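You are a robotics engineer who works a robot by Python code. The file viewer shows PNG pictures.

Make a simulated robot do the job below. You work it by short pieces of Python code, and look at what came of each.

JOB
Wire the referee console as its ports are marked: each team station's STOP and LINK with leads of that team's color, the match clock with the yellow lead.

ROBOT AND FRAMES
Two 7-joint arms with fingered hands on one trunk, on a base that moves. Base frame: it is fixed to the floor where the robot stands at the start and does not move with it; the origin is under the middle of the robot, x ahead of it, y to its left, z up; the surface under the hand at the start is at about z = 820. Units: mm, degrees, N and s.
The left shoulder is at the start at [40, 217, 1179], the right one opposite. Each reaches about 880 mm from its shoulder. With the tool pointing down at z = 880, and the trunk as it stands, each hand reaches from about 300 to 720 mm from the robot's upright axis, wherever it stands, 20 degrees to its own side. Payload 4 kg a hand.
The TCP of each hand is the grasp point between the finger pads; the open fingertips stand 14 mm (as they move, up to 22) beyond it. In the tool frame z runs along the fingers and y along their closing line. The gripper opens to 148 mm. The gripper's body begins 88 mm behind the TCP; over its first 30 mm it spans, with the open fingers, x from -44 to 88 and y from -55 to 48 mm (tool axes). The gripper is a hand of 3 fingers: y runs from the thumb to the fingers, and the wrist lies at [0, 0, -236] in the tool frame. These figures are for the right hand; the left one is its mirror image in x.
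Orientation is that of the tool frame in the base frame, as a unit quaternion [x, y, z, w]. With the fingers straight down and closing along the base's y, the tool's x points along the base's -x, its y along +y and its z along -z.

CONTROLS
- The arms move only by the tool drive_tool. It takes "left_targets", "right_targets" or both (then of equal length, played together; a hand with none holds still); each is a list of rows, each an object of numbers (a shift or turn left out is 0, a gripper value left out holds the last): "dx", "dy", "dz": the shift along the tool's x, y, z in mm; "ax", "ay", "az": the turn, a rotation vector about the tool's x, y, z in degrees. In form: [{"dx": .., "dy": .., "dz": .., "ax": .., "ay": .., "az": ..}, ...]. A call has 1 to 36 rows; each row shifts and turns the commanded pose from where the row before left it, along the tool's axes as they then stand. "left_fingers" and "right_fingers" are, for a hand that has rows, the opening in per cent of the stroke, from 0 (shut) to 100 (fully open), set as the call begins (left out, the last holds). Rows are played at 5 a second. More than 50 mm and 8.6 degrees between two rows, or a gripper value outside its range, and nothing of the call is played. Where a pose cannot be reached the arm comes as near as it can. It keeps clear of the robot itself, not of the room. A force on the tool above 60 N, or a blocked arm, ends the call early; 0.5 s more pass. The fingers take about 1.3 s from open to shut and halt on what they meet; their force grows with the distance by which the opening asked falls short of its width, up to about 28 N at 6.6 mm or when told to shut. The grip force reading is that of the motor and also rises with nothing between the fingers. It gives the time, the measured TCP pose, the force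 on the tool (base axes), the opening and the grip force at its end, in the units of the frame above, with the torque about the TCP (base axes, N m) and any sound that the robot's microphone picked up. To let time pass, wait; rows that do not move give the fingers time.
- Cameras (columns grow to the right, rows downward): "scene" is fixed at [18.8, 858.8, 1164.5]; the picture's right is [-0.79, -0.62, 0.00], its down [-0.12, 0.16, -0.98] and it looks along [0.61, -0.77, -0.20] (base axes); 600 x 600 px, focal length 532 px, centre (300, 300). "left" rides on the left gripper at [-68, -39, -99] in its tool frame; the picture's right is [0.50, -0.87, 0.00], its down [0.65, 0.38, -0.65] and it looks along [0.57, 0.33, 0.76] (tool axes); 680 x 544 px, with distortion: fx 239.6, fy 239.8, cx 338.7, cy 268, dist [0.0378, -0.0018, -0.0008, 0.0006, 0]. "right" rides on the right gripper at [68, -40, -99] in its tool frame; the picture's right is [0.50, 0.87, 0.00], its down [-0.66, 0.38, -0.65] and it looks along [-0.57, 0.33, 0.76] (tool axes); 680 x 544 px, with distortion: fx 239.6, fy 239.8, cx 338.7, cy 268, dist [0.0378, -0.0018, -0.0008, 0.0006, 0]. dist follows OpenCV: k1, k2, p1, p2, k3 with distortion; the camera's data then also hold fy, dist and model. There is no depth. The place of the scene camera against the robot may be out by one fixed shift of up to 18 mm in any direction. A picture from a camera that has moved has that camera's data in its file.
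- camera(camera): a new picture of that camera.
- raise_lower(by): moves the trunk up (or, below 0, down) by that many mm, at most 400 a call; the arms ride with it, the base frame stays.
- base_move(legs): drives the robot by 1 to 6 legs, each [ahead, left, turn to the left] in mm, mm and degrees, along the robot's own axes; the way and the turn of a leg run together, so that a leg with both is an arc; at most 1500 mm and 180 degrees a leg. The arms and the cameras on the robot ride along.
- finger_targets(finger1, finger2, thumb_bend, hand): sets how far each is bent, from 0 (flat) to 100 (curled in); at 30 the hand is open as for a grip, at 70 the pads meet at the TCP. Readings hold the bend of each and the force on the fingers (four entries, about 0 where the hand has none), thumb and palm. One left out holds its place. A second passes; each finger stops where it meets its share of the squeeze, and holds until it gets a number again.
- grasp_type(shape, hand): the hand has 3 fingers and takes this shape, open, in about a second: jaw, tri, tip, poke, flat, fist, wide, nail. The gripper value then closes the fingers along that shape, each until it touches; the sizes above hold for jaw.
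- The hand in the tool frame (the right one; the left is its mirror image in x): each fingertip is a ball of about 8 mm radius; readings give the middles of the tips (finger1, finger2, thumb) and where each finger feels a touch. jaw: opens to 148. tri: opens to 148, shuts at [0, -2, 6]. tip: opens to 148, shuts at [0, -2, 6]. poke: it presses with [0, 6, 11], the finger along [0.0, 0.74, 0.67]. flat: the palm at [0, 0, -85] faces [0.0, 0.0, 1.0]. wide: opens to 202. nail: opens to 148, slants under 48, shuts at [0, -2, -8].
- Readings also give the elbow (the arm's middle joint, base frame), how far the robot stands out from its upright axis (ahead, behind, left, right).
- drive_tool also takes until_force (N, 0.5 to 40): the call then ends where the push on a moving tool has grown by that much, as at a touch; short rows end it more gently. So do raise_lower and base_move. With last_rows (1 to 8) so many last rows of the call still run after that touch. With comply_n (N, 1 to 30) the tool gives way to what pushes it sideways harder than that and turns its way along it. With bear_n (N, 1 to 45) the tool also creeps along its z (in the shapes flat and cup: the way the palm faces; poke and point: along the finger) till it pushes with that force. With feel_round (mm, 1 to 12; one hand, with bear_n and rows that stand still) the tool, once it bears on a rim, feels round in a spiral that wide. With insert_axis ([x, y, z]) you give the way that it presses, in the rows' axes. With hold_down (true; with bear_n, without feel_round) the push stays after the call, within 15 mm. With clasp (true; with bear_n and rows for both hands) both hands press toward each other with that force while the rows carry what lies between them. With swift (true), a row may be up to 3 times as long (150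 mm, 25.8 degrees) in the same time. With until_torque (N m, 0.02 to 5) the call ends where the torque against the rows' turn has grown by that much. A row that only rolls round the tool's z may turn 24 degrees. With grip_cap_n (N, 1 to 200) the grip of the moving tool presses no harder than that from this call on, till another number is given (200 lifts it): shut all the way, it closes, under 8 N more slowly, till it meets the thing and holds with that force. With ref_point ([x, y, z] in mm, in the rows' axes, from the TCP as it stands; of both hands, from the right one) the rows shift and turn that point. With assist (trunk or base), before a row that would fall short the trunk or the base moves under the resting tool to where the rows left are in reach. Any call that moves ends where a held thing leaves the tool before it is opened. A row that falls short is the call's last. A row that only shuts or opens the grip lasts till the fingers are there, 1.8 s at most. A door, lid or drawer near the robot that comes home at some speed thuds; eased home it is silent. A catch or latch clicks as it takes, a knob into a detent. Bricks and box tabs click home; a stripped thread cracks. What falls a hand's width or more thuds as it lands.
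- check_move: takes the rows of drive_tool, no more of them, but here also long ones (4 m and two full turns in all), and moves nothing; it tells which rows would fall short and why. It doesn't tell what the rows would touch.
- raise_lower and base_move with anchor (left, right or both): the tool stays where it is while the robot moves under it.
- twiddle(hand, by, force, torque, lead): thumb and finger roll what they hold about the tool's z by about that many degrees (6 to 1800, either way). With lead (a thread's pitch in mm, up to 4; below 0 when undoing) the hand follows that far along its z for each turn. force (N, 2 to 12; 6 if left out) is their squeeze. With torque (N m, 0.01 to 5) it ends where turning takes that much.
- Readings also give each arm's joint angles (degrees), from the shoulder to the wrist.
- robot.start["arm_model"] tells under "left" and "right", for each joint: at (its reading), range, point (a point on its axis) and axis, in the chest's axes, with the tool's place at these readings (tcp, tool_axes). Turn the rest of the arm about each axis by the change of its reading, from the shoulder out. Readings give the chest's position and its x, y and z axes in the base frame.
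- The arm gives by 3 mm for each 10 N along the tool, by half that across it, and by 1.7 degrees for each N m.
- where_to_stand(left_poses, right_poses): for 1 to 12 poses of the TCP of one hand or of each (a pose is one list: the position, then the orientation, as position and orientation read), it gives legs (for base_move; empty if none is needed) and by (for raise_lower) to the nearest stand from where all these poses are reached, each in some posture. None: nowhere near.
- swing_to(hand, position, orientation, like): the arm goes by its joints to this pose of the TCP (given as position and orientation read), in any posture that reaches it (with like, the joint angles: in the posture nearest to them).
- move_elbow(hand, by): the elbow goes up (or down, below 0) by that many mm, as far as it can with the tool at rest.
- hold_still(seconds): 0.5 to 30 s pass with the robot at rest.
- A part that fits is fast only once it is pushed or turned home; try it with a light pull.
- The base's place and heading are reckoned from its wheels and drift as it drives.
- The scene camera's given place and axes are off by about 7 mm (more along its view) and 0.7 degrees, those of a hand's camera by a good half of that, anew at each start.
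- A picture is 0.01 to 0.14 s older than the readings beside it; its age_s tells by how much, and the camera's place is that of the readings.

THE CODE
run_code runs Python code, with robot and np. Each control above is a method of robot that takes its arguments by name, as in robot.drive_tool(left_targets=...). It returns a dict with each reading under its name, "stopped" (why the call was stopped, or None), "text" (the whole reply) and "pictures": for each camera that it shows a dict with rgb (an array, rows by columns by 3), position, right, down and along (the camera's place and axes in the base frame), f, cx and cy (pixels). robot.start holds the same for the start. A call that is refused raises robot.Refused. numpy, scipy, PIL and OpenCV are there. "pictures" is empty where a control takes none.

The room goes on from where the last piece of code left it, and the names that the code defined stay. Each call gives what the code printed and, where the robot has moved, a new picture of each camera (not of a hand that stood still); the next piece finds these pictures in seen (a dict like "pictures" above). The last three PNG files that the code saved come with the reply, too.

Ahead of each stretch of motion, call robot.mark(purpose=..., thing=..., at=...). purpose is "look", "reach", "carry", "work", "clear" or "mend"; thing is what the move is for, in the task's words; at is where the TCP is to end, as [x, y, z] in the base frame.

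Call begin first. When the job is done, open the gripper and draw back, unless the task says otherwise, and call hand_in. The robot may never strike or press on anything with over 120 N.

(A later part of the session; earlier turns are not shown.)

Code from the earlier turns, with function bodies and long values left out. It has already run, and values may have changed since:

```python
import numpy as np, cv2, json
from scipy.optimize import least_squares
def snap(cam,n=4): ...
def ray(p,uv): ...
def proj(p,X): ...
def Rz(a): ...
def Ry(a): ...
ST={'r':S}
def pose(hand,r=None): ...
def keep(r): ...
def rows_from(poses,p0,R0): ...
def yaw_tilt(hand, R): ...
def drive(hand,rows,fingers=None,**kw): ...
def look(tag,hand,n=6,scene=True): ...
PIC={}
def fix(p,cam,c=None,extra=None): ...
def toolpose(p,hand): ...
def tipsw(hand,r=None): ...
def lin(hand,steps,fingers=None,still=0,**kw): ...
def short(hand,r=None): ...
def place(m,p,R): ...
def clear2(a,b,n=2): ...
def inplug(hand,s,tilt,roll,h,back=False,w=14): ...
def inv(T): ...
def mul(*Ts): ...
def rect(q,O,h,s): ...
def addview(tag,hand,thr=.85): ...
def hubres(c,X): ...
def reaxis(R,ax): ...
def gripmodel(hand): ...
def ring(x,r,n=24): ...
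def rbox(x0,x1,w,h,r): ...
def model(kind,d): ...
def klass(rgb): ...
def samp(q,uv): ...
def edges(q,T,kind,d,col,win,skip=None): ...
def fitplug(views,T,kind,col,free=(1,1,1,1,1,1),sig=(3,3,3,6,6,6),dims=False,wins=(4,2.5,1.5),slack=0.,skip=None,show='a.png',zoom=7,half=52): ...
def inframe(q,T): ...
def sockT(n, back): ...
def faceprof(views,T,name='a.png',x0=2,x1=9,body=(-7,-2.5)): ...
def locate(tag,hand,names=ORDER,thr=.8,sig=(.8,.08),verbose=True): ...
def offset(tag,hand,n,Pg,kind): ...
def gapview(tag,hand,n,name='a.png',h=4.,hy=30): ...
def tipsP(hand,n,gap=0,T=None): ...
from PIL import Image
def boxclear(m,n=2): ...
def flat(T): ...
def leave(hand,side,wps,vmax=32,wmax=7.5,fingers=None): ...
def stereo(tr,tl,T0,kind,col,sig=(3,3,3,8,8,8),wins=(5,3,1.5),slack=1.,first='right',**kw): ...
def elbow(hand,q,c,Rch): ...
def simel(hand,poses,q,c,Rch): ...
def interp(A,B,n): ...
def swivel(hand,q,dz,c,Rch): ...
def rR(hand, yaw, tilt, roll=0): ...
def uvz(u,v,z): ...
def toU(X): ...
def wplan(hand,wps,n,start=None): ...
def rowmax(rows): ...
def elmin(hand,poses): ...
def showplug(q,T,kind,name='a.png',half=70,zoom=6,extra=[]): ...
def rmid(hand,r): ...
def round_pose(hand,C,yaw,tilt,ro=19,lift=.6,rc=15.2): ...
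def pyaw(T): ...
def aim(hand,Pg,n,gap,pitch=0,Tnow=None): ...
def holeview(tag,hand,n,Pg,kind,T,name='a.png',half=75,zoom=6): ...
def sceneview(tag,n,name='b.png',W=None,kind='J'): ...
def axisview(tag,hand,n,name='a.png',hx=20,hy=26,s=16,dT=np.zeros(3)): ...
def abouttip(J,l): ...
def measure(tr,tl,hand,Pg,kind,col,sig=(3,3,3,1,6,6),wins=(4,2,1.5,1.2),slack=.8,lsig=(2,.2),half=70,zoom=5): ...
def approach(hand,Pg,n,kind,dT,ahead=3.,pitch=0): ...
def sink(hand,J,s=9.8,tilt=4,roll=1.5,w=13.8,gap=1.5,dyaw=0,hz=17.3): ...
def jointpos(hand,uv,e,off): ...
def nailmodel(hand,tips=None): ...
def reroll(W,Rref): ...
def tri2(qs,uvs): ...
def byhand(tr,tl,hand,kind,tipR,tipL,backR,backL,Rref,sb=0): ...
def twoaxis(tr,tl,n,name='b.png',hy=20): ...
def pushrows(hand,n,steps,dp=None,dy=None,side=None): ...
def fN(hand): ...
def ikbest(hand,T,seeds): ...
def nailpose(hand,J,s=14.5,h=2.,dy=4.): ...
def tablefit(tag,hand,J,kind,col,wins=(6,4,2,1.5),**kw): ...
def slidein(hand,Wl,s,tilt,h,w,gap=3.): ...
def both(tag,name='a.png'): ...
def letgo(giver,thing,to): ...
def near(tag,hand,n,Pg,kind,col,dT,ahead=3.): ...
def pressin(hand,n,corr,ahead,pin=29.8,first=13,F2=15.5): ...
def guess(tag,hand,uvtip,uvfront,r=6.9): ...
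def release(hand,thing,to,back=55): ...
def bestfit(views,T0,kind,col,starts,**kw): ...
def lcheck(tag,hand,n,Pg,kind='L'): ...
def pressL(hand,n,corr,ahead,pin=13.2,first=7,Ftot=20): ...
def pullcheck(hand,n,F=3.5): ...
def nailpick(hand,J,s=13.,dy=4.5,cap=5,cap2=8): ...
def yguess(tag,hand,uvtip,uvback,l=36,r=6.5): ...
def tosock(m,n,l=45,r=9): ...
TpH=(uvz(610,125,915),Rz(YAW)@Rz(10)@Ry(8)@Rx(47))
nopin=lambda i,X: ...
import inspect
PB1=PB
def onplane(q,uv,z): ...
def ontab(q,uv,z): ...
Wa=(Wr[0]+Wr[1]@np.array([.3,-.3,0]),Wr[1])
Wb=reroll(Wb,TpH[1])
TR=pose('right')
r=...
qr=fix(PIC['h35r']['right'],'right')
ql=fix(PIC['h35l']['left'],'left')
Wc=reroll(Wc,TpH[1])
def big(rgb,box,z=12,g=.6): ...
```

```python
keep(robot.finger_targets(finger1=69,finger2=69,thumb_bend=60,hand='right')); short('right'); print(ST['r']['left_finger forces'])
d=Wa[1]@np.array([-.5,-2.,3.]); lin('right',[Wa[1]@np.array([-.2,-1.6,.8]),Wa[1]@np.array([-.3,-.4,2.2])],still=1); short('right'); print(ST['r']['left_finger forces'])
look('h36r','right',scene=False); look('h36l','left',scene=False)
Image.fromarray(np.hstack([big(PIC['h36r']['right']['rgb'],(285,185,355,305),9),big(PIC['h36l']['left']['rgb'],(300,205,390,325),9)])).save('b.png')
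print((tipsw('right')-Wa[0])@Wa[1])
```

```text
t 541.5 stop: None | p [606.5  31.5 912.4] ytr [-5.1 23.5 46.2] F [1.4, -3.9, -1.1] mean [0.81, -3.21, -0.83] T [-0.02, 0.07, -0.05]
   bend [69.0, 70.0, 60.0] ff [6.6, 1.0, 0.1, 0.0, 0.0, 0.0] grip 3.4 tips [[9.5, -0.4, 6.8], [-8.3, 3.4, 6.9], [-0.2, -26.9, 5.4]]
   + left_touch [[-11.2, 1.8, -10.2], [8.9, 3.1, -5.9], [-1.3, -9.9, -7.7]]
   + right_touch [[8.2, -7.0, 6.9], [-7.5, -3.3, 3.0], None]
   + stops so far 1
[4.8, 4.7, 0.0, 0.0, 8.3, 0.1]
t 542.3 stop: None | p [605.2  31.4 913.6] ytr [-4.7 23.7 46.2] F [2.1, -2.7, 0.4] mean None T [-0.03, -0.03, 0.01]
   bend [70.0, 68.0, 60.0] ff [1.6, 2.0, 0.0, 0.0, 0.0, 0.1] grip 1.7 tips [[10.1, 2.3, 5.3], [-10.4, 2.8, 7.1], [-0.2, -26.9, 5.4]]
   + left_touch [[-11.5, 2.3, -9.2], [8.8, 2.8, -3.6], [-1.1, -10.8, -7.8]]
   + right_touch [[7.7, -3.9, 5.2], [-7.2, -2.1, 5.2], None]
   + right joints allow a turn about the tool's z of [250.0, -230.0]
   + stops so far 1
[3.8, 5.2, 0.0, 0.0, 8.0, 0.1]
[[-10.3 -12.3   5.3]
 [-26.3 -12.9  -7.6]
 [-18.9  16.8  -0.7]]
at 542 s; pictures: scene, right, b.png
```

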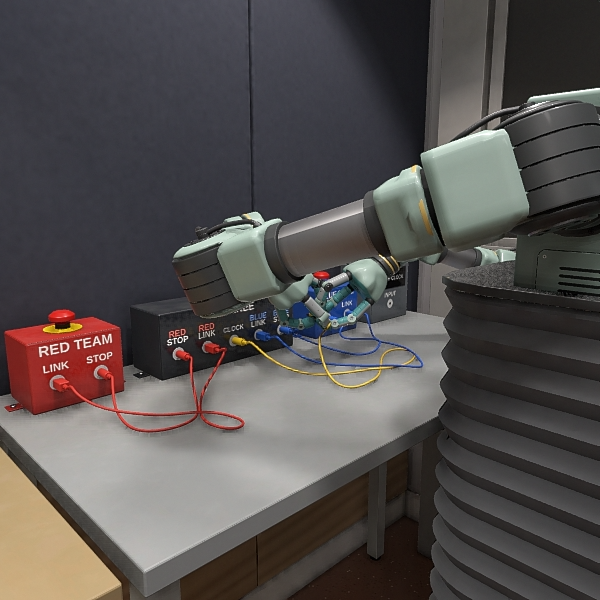

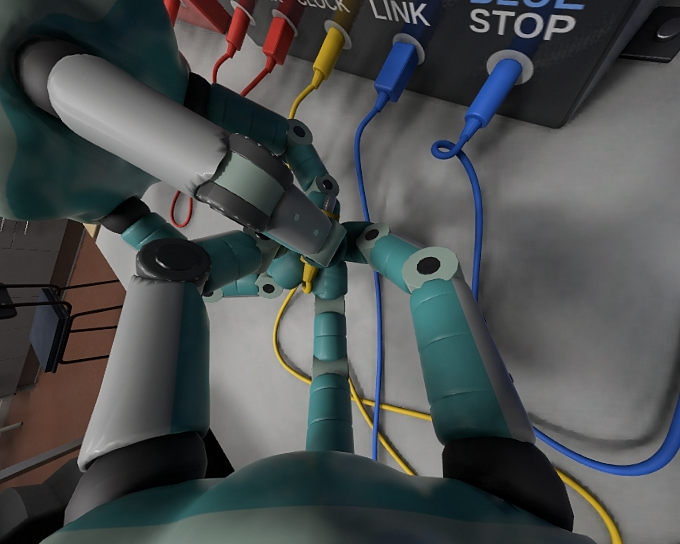

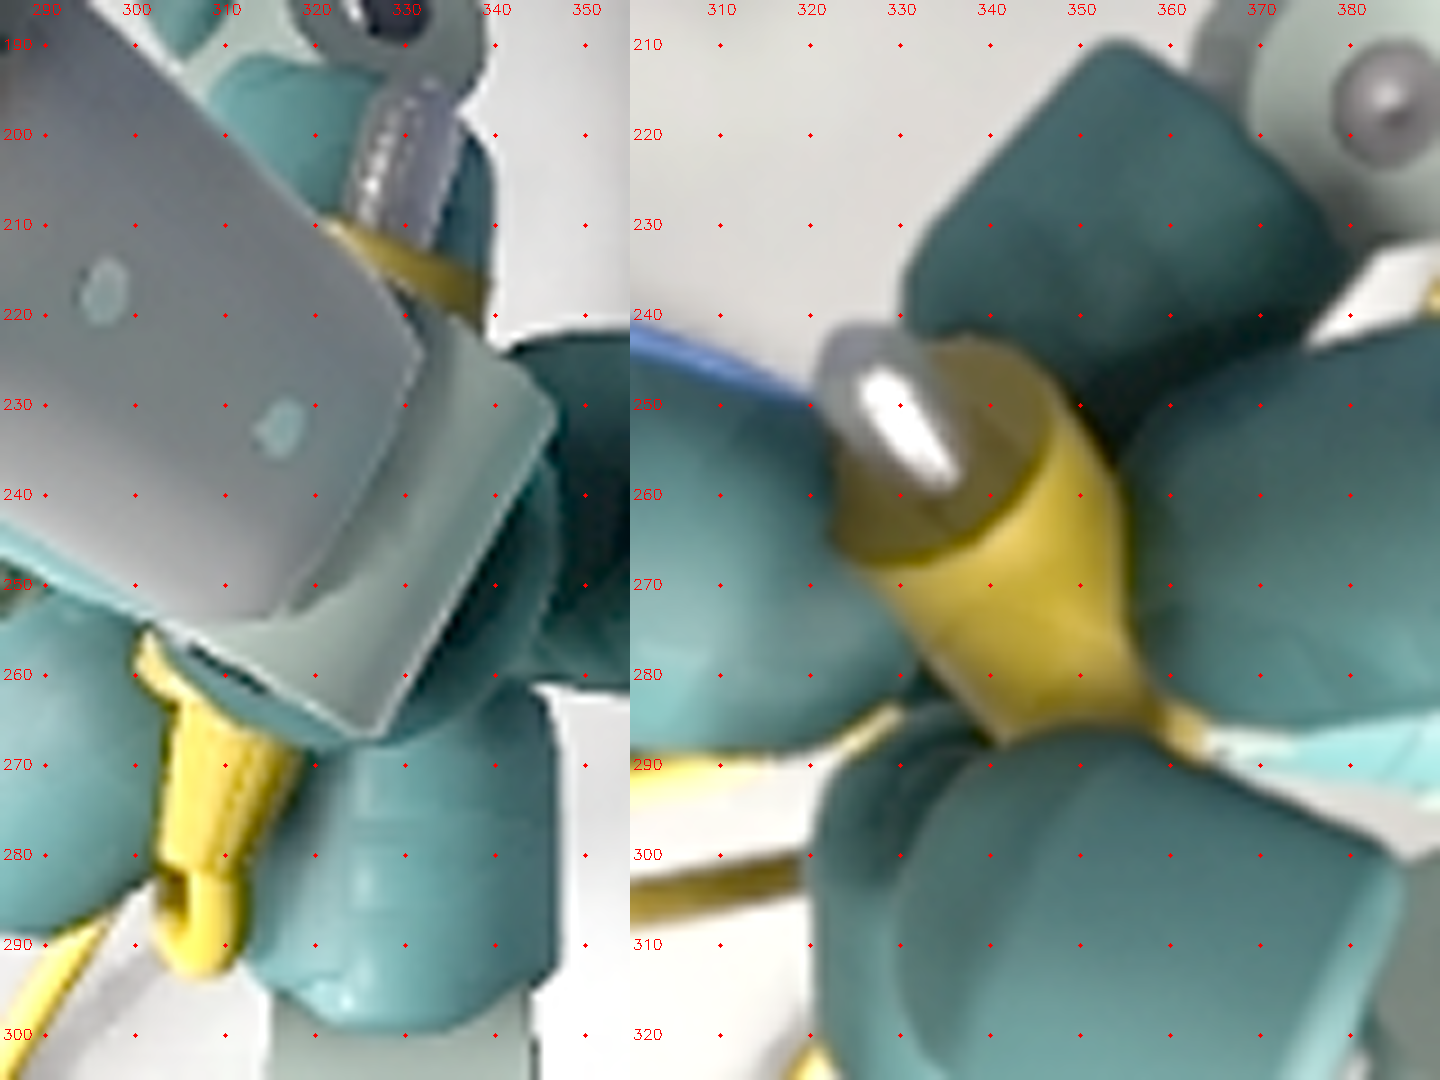

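```python
lin('right',[-2.2*Wa[1][:,1],-1.8*Wa[1][:,1]],still=2); short('right'); print(ST['r']['left_finger forces'],ST['r']['left_fingertips'])
look('h37r','right',scene=False); look('h37l','left',scene=False)
Image.fromarray(np.hstack([big(PIC['h37r']['right']['rgb'],(275,180,345,300),9),big(PIC['h37l']['left']['rgb'],(300,205,390,325),9)])).save('b.png')
print((tipsw('right')-Wa[0])@Wa[1])
qr=fix(PIC['h37r']['right'],'right'); ql=fix(PIC['h37l']['left'],'left'); ql['position']=ql['position']+Wa[1]@np.array([2.4,0,.6])
Wd=bestfit([qr,ql],(Wa[0]-1*Wa[1][:,1],Wa[1]@Rz(5)),'C',3,[(0,y,z,a,b) for y,z,a,b in((0,0,0,0),(1,1,0,2),(-1,1,0,3),(2,0,0,-3),(-2,0,-3,0),(1,0,3,-2),(0,1.5,0,0))],free=(1,1,1,0,1,1),sig=(1.5,2,2,1,4,4),wins=(3,2),slack=.7)
Wd=fitplug([qr,ql],Wd,'C',3,free=(1,1,1,0,1,1),sig=(1.5,2,2,1,4,4),wins=(2,1.5),slack=.7)
Wd=reroll(Wd,TpH[1]); print((Wd[0]-Wa[0])@Wa[1],Wd[1][:,0]@Wa[1]*57.3); print('tips',(tipsw('right')-Wd[0])@Wd[1])
for s in(9,0,-29,-38): print(s,proj(qr,Wd[0]+s*Wd[1][:,0]),proj(ql,Wd[0]+s*Wd[1][:,0]))
```

```text
t 544.1 stop: stopped in row 4 (right hand): the held thing left the tool; the commanded pose is now the measured one | p [604.5  26.4 911.4] ytr [-4.7 23.7 46.2] F [-0.2, -0.5, -1.3] mean [0.25, -0.56, 0.02] T [0.01, 0.02, -0.04]
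   bend [70.0, 68.0, 60.0] ff [0.2, 1.3, 0.0, 0.1, 0.0, 0.1] grip 0.5 tips [[9.7, 1.6, 5.2], [-12.1, -0.4, 6.7], [-0.2, -26.9, 5.4]]
   + left_touch [[-11.1, 1.4, -7.3], [9.2, 2.3, -4.5], [-1.0, -10.9, -6.8]]
   + right_touch [None, [-7.2, -3.9, 7.2], None]
   + right joints allow a turn about the tool's z of [250.0, -220.0]
   + stops so far 1
   + stopped in row 4 (right hand) the held thing left the tool; the commanded pose is now the measured one
[3.0, 2.8, 0.0, 0.0, 4.7, 0.0] [[-12.2, 7.0, -9.0], [12.4, 7.9, -8.3], [0.6, -17.3, -7.4]]
[[-11.3 -16.7   7.2]
 [-28.6 -14.8  -6.2]
 [-19.6  11.8   1.4]]
[(51, '0.54'), (51, '0.54'), (49, '0.53'), (56, '0.63'), (52, '0.64'), (54, '0.69'), (40, '0.97')]
fit n [12, 29] rms px 0.68 d [ 0.4 -0.  -0.6 -0.  10.7 -6.5] +- [0.1 0.3 0.9 0.  1.4 2. ] shift [[0.2 0.7 3. ]]
[0.2 0.8 0.8] [56.7  1.  -8.4]
tips [[-12.7 -17.2   4.6]
 [-27.8 -15.  -11.2]
 [-19.4  11.4  -2.4]]
9 [[330.1 190.6]] [[321.1 246.2]]
0 [[323.8 206.4]] [[333.2 257.5]]
-29 [[303.  258.3]] [[365.  287.5]]
-38 [[296.4 274.8]] [[373.2 295.3]]
at 544 s; pictures: scene, b.png, a.png
```

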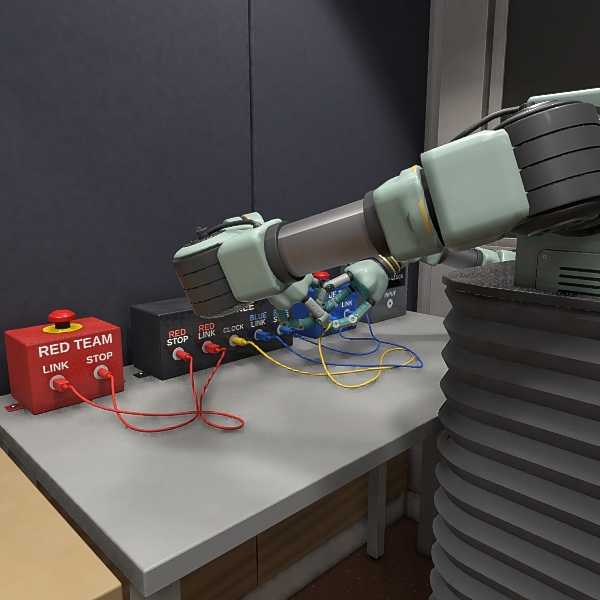

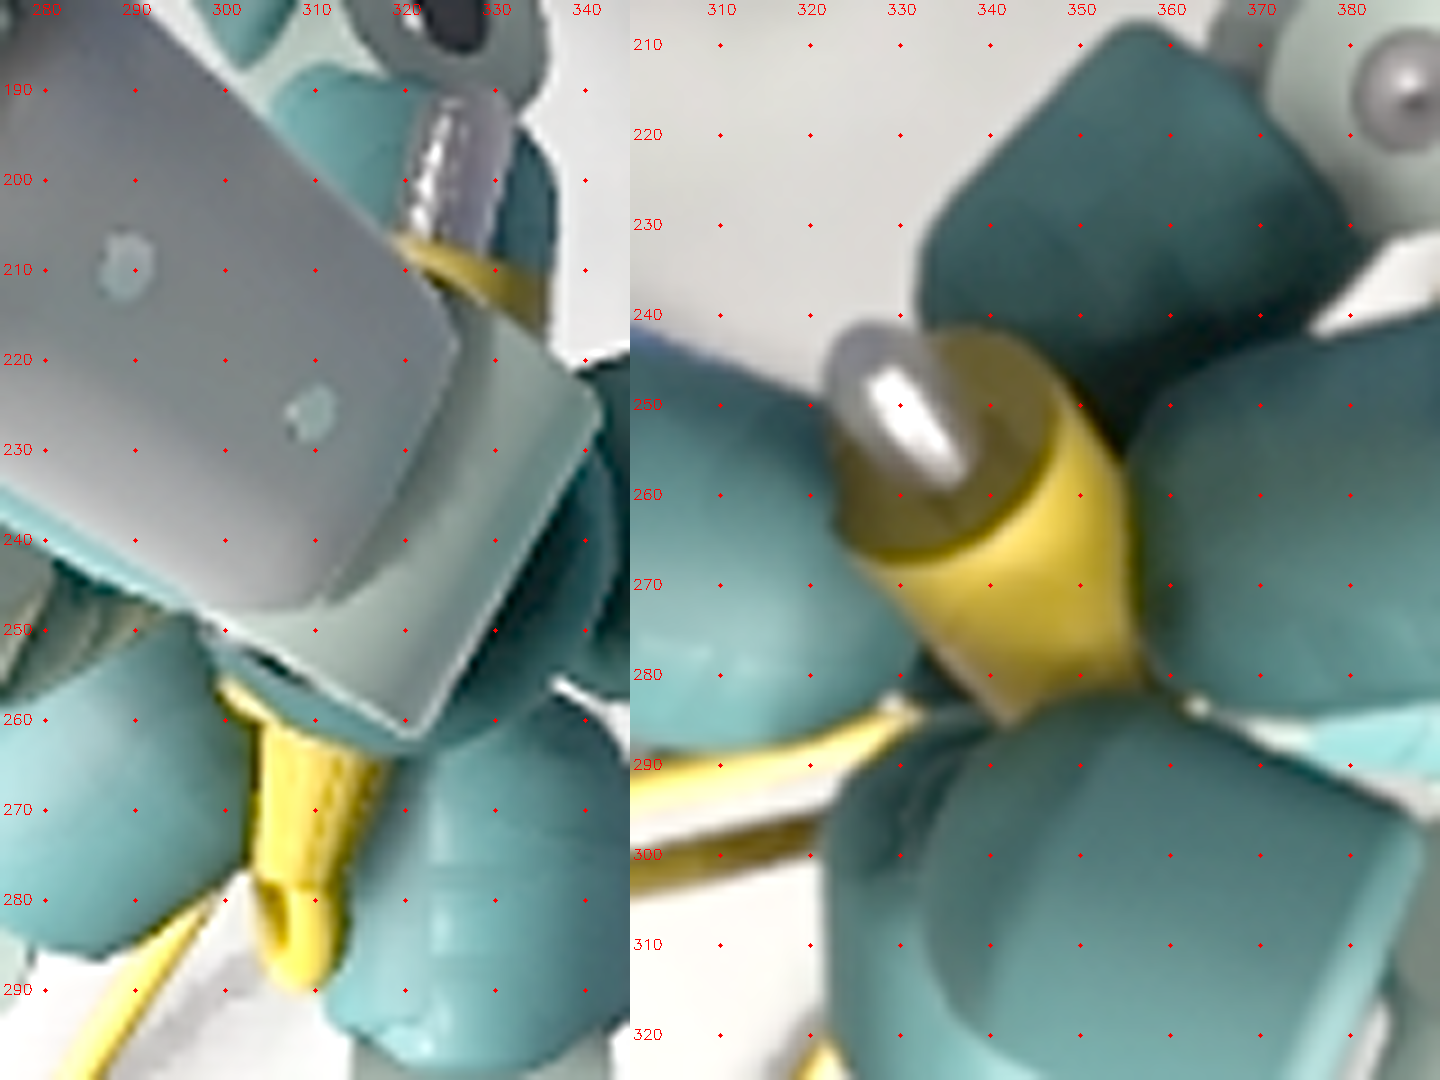

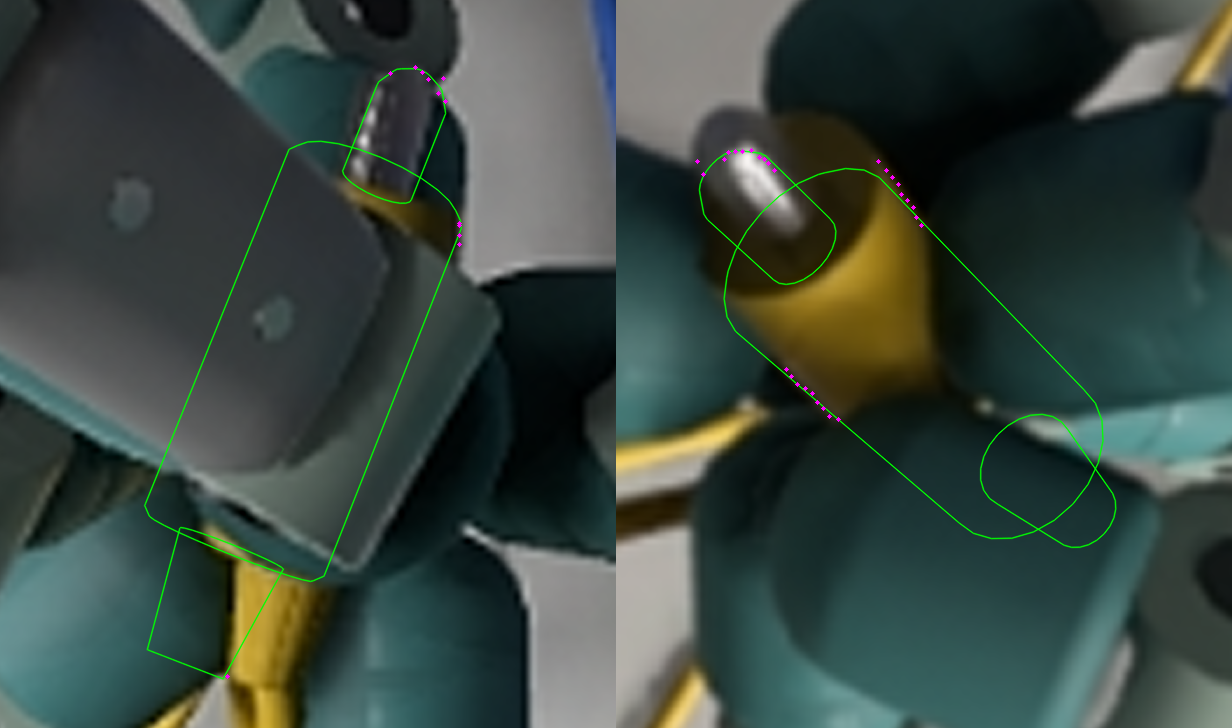

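```python
def markfit(qr,ql,T0,mr,ml,sl=.8):
    def un(x): return (T0[0]+T0[1]@x[:3],T0[1]@Rz(x[3])@Ry(x[4]))
    def f(x):
        T=un(x); e=[(proj(qr,T[0]+s*T[1][:,0])[0]-uv)/.6 for s,uv in mr]+[(proj(ql,T[0]+x[5:8]+s*T[1][:,0])[0]-uv)/.6 for s,uv in ml]
        return np.r_[np.concatenate(e),x[5:8]/sl,x[4]/6]
    r=least_squares(f,np.zeros(8)); print('x',r.x,'res',r.fun*.6); return un(r.x),r.x[5:8]
Wd,sh=markfit(qr,ql,Wa,[(9,(327.5,189.3)),(0,(324.3,207.8)),(-38,(307.8,278.5))],[(6.3,(327.5,246.8)),(0,(335,254.2))])
ql2=dict(ql); ql2['position']=ql['position']-sh
Image.fromarray(np.hstack([showplug(qr,Wd,'C',None,half=52,zoom=7),showplug(ql2,Wd,'C',None,half=52,zoom=7)])).save('a.png')
TR=pose('right'); print('tips',(tipsw('right')-Wd[0])@Wd[1],'touch f2',(TR[0]+TR[1]@np.array(ST['r']['right_touch'][1])-Wd[0])@Wd[1])
off=ql2['position']-fix(PIC['h37l']['left'],'left')['position']; TL=pose('left'); TLc=(TL[0]+off,TL[1]); Pl=mul(inv(TLc),Wd); print('in left',Pl[0],Pl[1][:,0]*57.3,'left touches',(np.array(ST['r']['left_touch'])-Pl[0])@Pl[1],'left tips',(np.array(ST['r']['left_fingertips'])-Pl[0])@Pl[1])
print(clear2(place(nailmodel('left'),*TLc),(np.c_[tipsw('right'),[7,7,7]],np.array(['rf1','rf2','rth'])),6))
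sc=snap('scene',8); Image.fromarray(big(sc['rgb'],(290,285,380,375),10)).save('b.png')
```

```text
x [-0.2  0.6  1.7 11.5  2.1  1.1 -0.9 -0.6] res [ 0.6  0.4 -0.2 -0.6  0.1  0.1  0.4  0.5 -0.3 -0.1  0.8 -0.7 -0.4  0.2]
tips [[-14.5 -14.7   5. ]
 [-30.6  -9.4  -9. ]
 [-16.7  14.8  -0.9]] touch f2 [-25.7  -6.8  -6.5]
in left [-16.7  -6.1  -8.8] [-54.7  -0.3 -17.1] left touches [[ -5.9   0.4  -7.5]
 [-26.1   3.8  -8.2]
 [-15.6   2.7   4.9]] left tips [[ -4.3   1.9 -13. ]
 [-28.    8.5 -13.7]
 [-16.9   3.6  11.4]]
[(('thnail', 'rf1'), 2.0), (('f2nail', 'rf2'), 2.0), (('th_0', 'rth'), 2.7), (('f2_0', 'rth'), 4.1), (('f2_0', 'rf2'), 4.7), (('th_0', 'rf1'), 5.5)]
at 544 s; pictures: a.png, b.png
```

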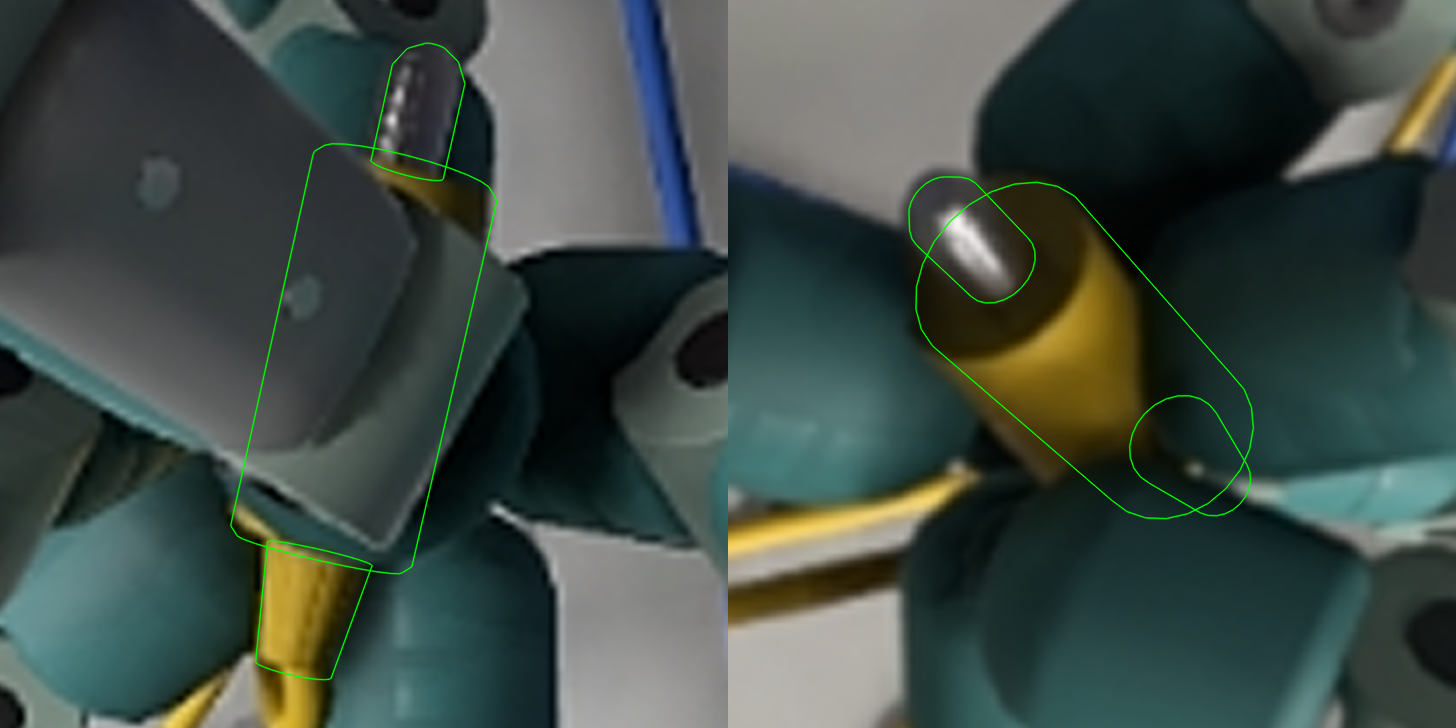

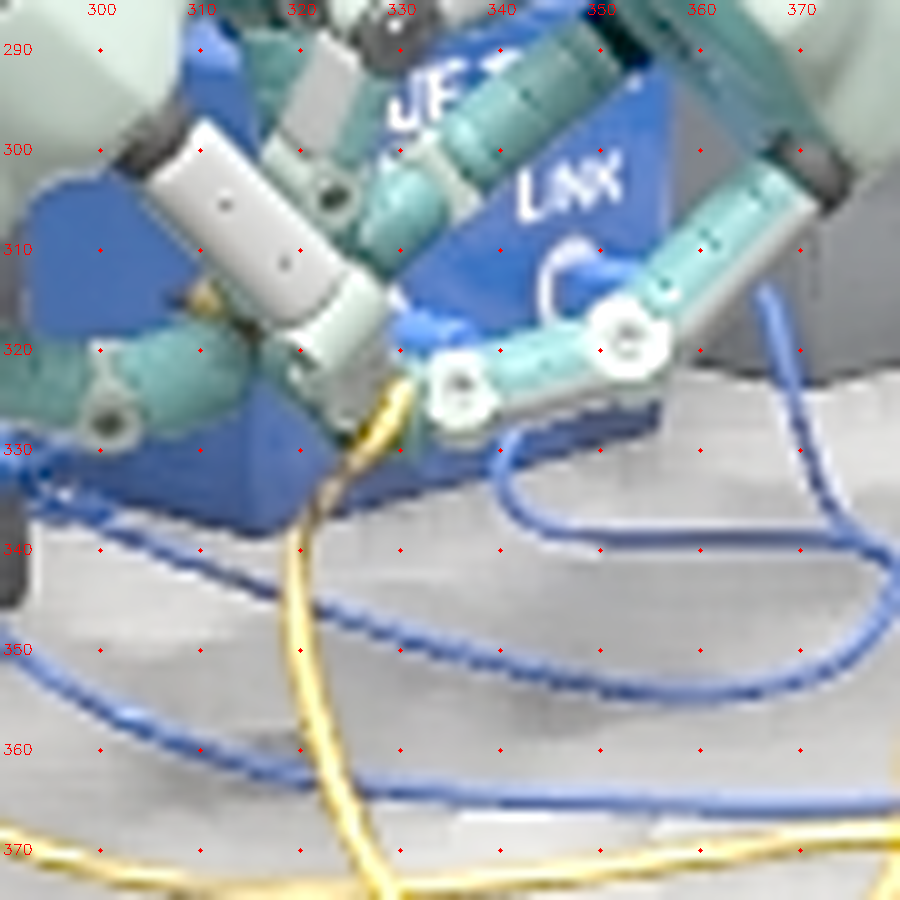

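```python
def markfit(qr,ql,T0,mr,ml,sil=[],sl=.8):
    def un(x): return (T0[0]+T0[1]@x[:3],T0[1]@Rz(x[3])@Ry(x[4]))
    def f(x):
        T=un(x); e=[(proj(qr,T[0]+s*T[1][:,0])[0]-uv)/.6 for s,uv in mr]+[(proj(ql,T[0]+x[5:8]+s*T[1][:,0])[0]-uv)/.6 for s,uv in ml]
        for uv in sil:
            o,d=ray(ql,np.array(uv,float)); n=np.cross(d,T[1][:,0]); n/=np.linalg.norm(n); e.append([(abs((T[0]+x[5:8]-o)@n)-6.92)/.25])
        return np.r_[np.concatenate(e),x[5:8]/sl,x[4]/10]
    r=least_squares(f,np.array([0,0,0,8.,-4,0,0,0])); print('x',r.x,'res',r.fun*.6); return un(r.x),r.x[5:8]
Wd,sh=markfit(qr,ql,Wa,[(9,(327.5,189.3)),(0,(324.3,207.8)),(-38,(307.8,278.5))],[(6.3,(327.5,246.8)),(0,(335,254.2))],sil=[(326,268.3),(331,274),(336.5,280),(341.5,285.5),(350,248.7),(353.5,254.3)])
ql2=dict(ql); ql2['position']=ql['position']-sh
Image.fromarray(np.hstack([showplug(qr,Wd,'C',None,half=52,zoom=7),showplug(ql2,Wd,'C',None,half=52,zoom=7)])).save('a.png')
TR=pose('right'); print('tips',(tipsw('right')-Wd[0])@Wd[1],'touch f2',(TR[0]+TR[1]@np.array(ST['r']['right_touch'][1])-Wd[0])@Wd[1])
off=ql2['position']-fix(PIC['h37l']['left'],'left')['position']; TL=pose('left'); TLc=(TL[0]+off,TL[1]); Pl=mul(inv(TLc),Wd); print('in left',Pl[0],Pl[1][:,0]*57.3,'left touches',(np.array(ST['r']['left_touch'])-Pl[0])@Pl[1],'left tips',(np.array(ST['r']['left_fingertips'])-Pl[0])@Pl[1])
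print('hand in plug ytr',np.array(yaw_tilt('right',Wd[1].T@TR[1])))
```

```text
x [-0.5  0.8  2.7 12.6 -4.4  2.4  0.5 -0.4] res [ 0.7  0.2 -0.3 -0.3 -0.2 -0.7  1.4  0.4 -0.6  0.2  0.6  0.7  0.6  0.6  1.3  1.3  1.8  0.4 -0.3 -0.3]
tips [[-13.9 -14.7   5.6]
 [-31.4  -9.1  -6.5]
 [-16.2  14.9  -0.1]] touch f2 [-26.2  -6.6  -4.6]
in left [-17.6  -6.4 -10.2] [-54.   -6.7 -18.1] left touches [[ -7.9  -0.5  -7. ]
 [-28.    3.2  -5.4]
 [-16.2   1.9   6.4]] left tips [[ -7.    0.9 -12.7]
 [-30.5   8.  -10.7]
 [-16.7   2.8  13. ]]
hand in plug ytr [-12.3  29.7  -1.3]
at 544 s; pictures: a.png
```

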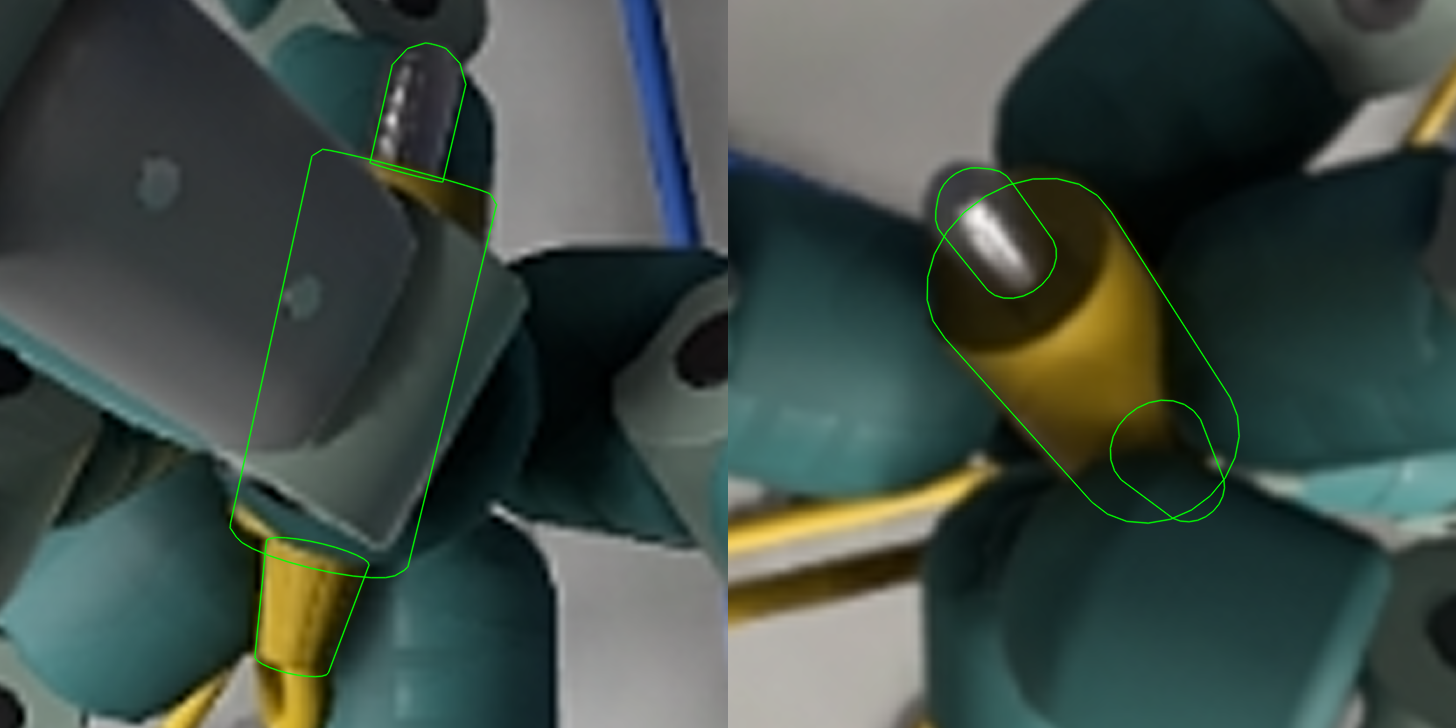

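```python
tn=np.array([[8.1,4.2,5.9],[-8.3,4,6.3],[0,-16,7.9]]); tc=np.array(ST['r']['right_fingertips'])
gW=place(nailmodel('left'),*TLc); TRp=mul(inv(Wd),pose('right')); print('now nominal',TRp[0]+tn@TRp[1].T)
for yw_,tl,s_,h_,dy in((-6,32,17.5,0,-1.5),(-4,32,17.5,0,-1.5),(-8,32,17.5,0,-1),(-6,32,17.5,-.7,-1.5)):
    c=np.array([-s_,0,0]); Q=(c-Rz(yw_)@c+[0,dy,0],Rz(yw_)); Tp=mul(Q,inplug('right',s_,tl,0,h_,w=13.8)); t=Tp[0]+tc@Tp[1].T
    print(yw_,tl,s_,h_,'cur',t,np.hypot(t[:,1],t[:,2]),'nom',Tp[0]+tn@Tp[1].T,'move',Tp[0]-TRp[0]); print(clear2(gW,place(hm3('right',8,8,16),*mul(Wd,Tp)),4))
print('now',clear2(gW,place(hm3('right',8,8,16),*pose('right')),4))
r=PIC['h34r']; print('at first closing',clear2(place(nailmodel('left',PIC['h34l']['r']['left_fingertips']),toolpose(PIC['h34l']['left'],'left')[0]+off,toolpose(PIC['h34l']['left'],'left')[1]),place(hm3('right',8,8,16),*r['pose']),4))
```

```text
now nominal [[-15.5 -17.    4.3]
 [-29.3 -14.   -4.2]
 [-17.2   3.9  -1.9]]
-6 32 17.5 0 cur [[-11.  -12.3   6.1]
 [-28.3  -8.5  -6.8]
 [-16.2  16.9   0.7]] [13.8 10.9 16.9] nom [[-12.2 -14.8   4.6]
 [-25.8 -13.2  -4.4]
 [-15.9   5.9  -1.4]] move [2.6 1.2 0.1]
[(('th_0', 'th0'), -3.1), (('f1_0', 'thnail'), 1.2), (('th_0', 'th1'), 2.0), (('thnail', 'f+0'), 2.6)]
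-4 32 17.5 0 cur [[-10.6 -12.1   6.1]
 [-28.1  -8.9  -6.8]
 [-16.9  16.9   0.7]] [13.5 11.2 16.9] nom [[-11.7 -14.6   4.6]
 [-25.4 -13.5  -4.4]
 [-16.1   5.9  -1.4]] move [2.9 1.  0.1]
[(('th_0', 'th0'), -3.1), (('f1_0', 'thnail'), 1.4), (('th_0', 'th1'), 2.2), (('thnail', 'f+0'), 2.7)]
-8 32 17.5 0 cur [[-11.3 -12.1   6.1]
 [-28.6  -7.6  -6.8]
 [-15.6  17.3   0.7]] [13.5 10.2 17.3] nom [[-12.7 -14.5   4.6]
 [-26.2 -12.4  -4.4]
 [-15.6   6.3  -1.4]] move [2.4 1.8 0.1]
[(('th_0', 'th0'), -2.8), (('f1_0', 'thnail'), 1.2), (('th_0', 'th1'), 2.1), (('thnail', 'f+0'), 2.2)]
-6 32 17.5 -0.7 cur [[-11.  -12.3   5.4]
 [-28.3  -8.5  -7.5]
 [-16.2  16.9  -0. ]] [13.5 11.3 16.9] nom [[-12.2 -14.8   3.9]
 [-25.8 -13.2  -5.1]
 [-15.9   5.9  -2.1]] move [ 2.6  1.2 -0.6]
[(('th_0', 'th0'), -2.7), (('f1_0', 'thnail'), 0.6), (('th_0', 'th1'), 2.1), (('f1_0', 'th0'), 2.7)]
now [(('th_0', 'th0'), -3.6), (('f1_0', 'thnail'), -0.3), (('th_0', 'th1'), 0.8), (('f2_0', 'th0'), 2.8)]
at first closing [(('f2nail', 'f-0'), -2.8), (('thnail', 'f+0'), -2.4), (('f2_0', 'th0'), -0.2), (('f2_0', 'f-0'), -0.0)]
at 544 s; pictures: none, as the robot has not moved
```

```python
s_=17.5; c=np.array([-s_,0,0]); Q=(c-Rz(-5)@c+[0,-1.3,0],Rz(-5)); Tp=mul(Q,inplug('right',s_,32,0,-.3,w=13.8)); TB=mul(Wd,Tp)
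print(clear2(gW,place(hm3('right',8,8,22),*TB),4))
drive('right',rows_from(interp(pose('right'),TB,4),*pose('right'))+[dict(dx=0.)]*2,until_force=4); short('right'); print(ST['r']['left_finger forces'],ST['r']['left_fingertips'])
look('h38r','right',scene=False); look('h38l','left',scene=False)
Image.fromarray(np.hstack([big(PIC['h38r']['right']['rgb'],(280,185,350,305),9),big(PIC['h38l']['left']['rgb'],(300,205,390,325),9)])).save('b.png')
print((tipsw('right')-Wd[0])@Wd[1],(pose('right')[0]-TB[0])@Wd[1])
```

```text
[(('th_0', 'th0'), 1.2), (('thnail', 'f+0'), 2.5), (('f2_0', 'th0'), 4.3), (('f1nail', 'f+nail'), 5.0)]
t 545.0 stop: stopped in row 2 (right hand): the held thing left the tool; the commanded pose is now the measured one | p [604.5  26.6 911.5] ytr [-4.4 23.8 46.5] F [-0.3, -0.8, -0.7] mean None T [0.01, 0.02, -0.02]
   bend [69.0, 70.0, 60.0] ff [0.0, 0.4, 0.0, 0.1, 0.1, 0.0] grip 0.2 tips [[7.9, 4.3, 5.8], [-8.2, 5.0, 6.1], [-0.2, -26.9, 5.4]]
   + left_touch [[-11.6, 0.8, -7.0], [9.5, 2.1, -2.9], [-1.0, -11.5, -6.8]]
   + right_touch [None, [-6.1, -2.9, 4.7], None]
   + right joints allow a turn about the tool's z of [250.0, -220.0]
   + stops so far 1
   + stopped in row 2 (right hand) the held thing left the tool; the commanded pose is now the measured one
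[3.4, 2.1, 0.0, 0.0, 4.6, 0.0] [[-12.2, 7.0, -9.0], [12.4, 7.9, -8.3], [0.6, -17.3, -7.4]]
[[-15.7 -16.8   4.1]
 [-29.4 -14.7  -4.1]
 [-16.3  15.1  -0.1]] [-2.8 -1.1  0.2]
at 545 s; pictures: scene, b.png
```

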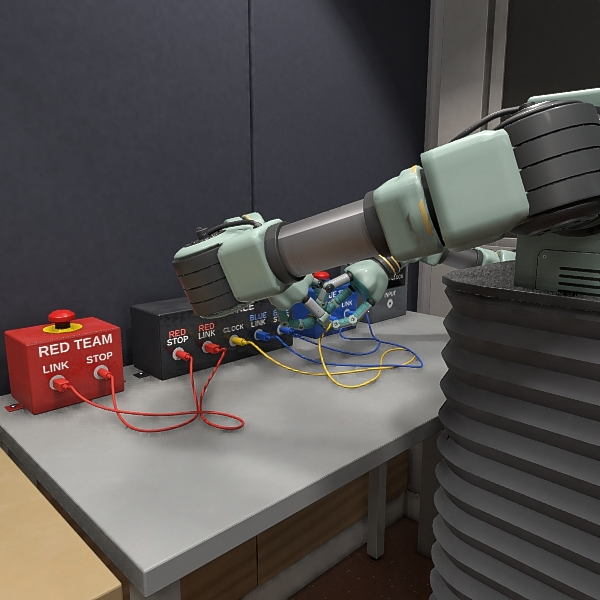

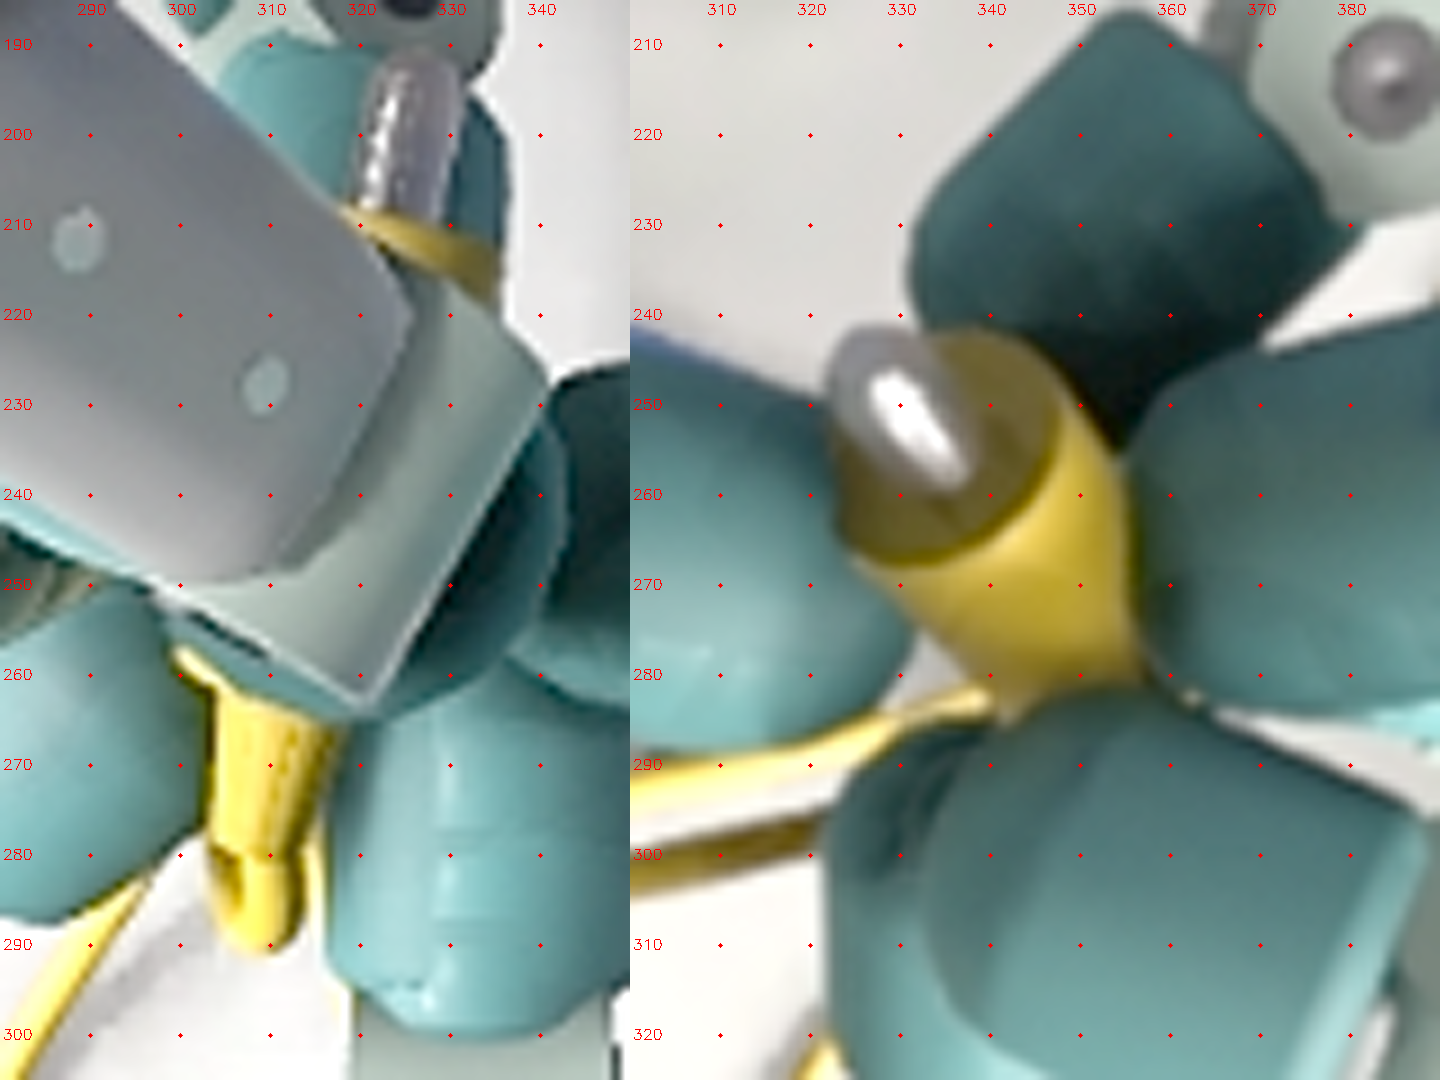

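```python
qr=fix(PIC['h38r']['right'],'right'); ql=fix(PIC['h38l']['left'],'left'); ql['position']=ql['position']+Wa[1]@np.array([2.4,0,.6])
We,sh=markfit(qr,ql,Wa,[(9,(327.,190.4)),(0,(323.9,209.3)),(-38,(308.6,280.))],[(6.3,(327.7,247.2)),(0,(335.2,254.5))],sil=[(326,268.3),(331,274),(336.5,280),(350,248.7),(353.5,254.3)])
s_=17.6; c=np.array([-s_,0,0]); Q=(c-Rz(-4)@c+[0,-.6,0],Rz(-4)); Tp=mul(Q,inplug('right',s_,32,0,-.4,w=13.8)); TB=mul(We,Tp)
print('target tips',Tp[0]+np.array(ST['r']['right_fingertips'])@Tp[1].T,clear2(gW,place(hm3('right',8,8,22),*TB),4))
drive('right',rows_from(interp(pose('right'),TB,4),*pose('right'))+[dict(dx=0.)]*2,until_force=3); short('right'); print(ST['r']['left_finger forces'],ST['r']['left_fingertips'])
look('h39r','right',scene=False); look('h39l','left',scene=False)
Image.fromarray(np.hstack([big(PIC['h39r']['right']['rgb'],(285,185,355,305),9),big(PIC['h39l']['left']['rgb'],(300,205,390,325),9)])).save('b.png')
print((tipsw('right')-We[0])@We[1],(pose('right')[0]-TB[0])@We[1])
```

```text
x [-0.8  0.4  2.7 13.3 -3.6  2.2  0.7 -0.3] res [ 0.5  0.5 -0.2 -0.5 -0.2 -0.7  1.1  0.5 -0.7  0.2  0.5  0.9  1.1  1.3  1.   1.7  0.5 -0.2 -0.2]
target tips [[-12.1 -13.8   4.2]
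 [-25.6 -13.6  -4.6]
 [-17.   17.8   0.3]] [(('th_0', 'th0'), 1.3), (('thnail', 'f+0'), 2.3), (('f2_0', 'th0'), 3.7), (('f1nail', 'f+nail'), 4.6)]
t 547.0 stop: stopped in row 6 (right hand): the force on the tool changed by as much as was asked; the commanded pose now lies on the row's line, as far along as the tool got | p [606.5  28.1 912.1] ytr [ 8.2 35.  47.4] F [-0.4, -0.9, 0.1] mean [0.58, -1.68, -1.29] T [-0.01, 0.03, -0.02]
   bend [69.0, 69.0, 60.0] ff [0.0, 0.1, 0.0, 0.0, 0.0, 0.1] grip 0.1 tips [[10.2, 4.3, 6.0], [-8.8, 5.2, 4.5], [-0.2, -26.9, 5.4]]
   + left_touch [[-9.9, 0.1, -6.9], [8.9, 2.1, -4.1], [-1.3, -10.6, -8.3]]
   + right joints allow a turn about the tool's z of [260.0, -210.0]
   + stops so far 1
   + stopped in row 6 (right hand) the force on the tool changed by as much as was asked; the commanded pose now lies on the row's line, as far along as the tool got
[5.2, 2.6, 0.1, 0.0, 6.4, 0.0] [[-11.0, 6.7, -10.6], [12.4, 7.9, -8.3], [0.2, -15.5, -9.3]]
[[-10.4 -14.    4.6]
 [-27.4 -13.7  -4.2]
 [-17.3  17.8  -0.6]] [-0.4  0.  -0.7]
at 547 s; pictures: scene, right, b.png
```

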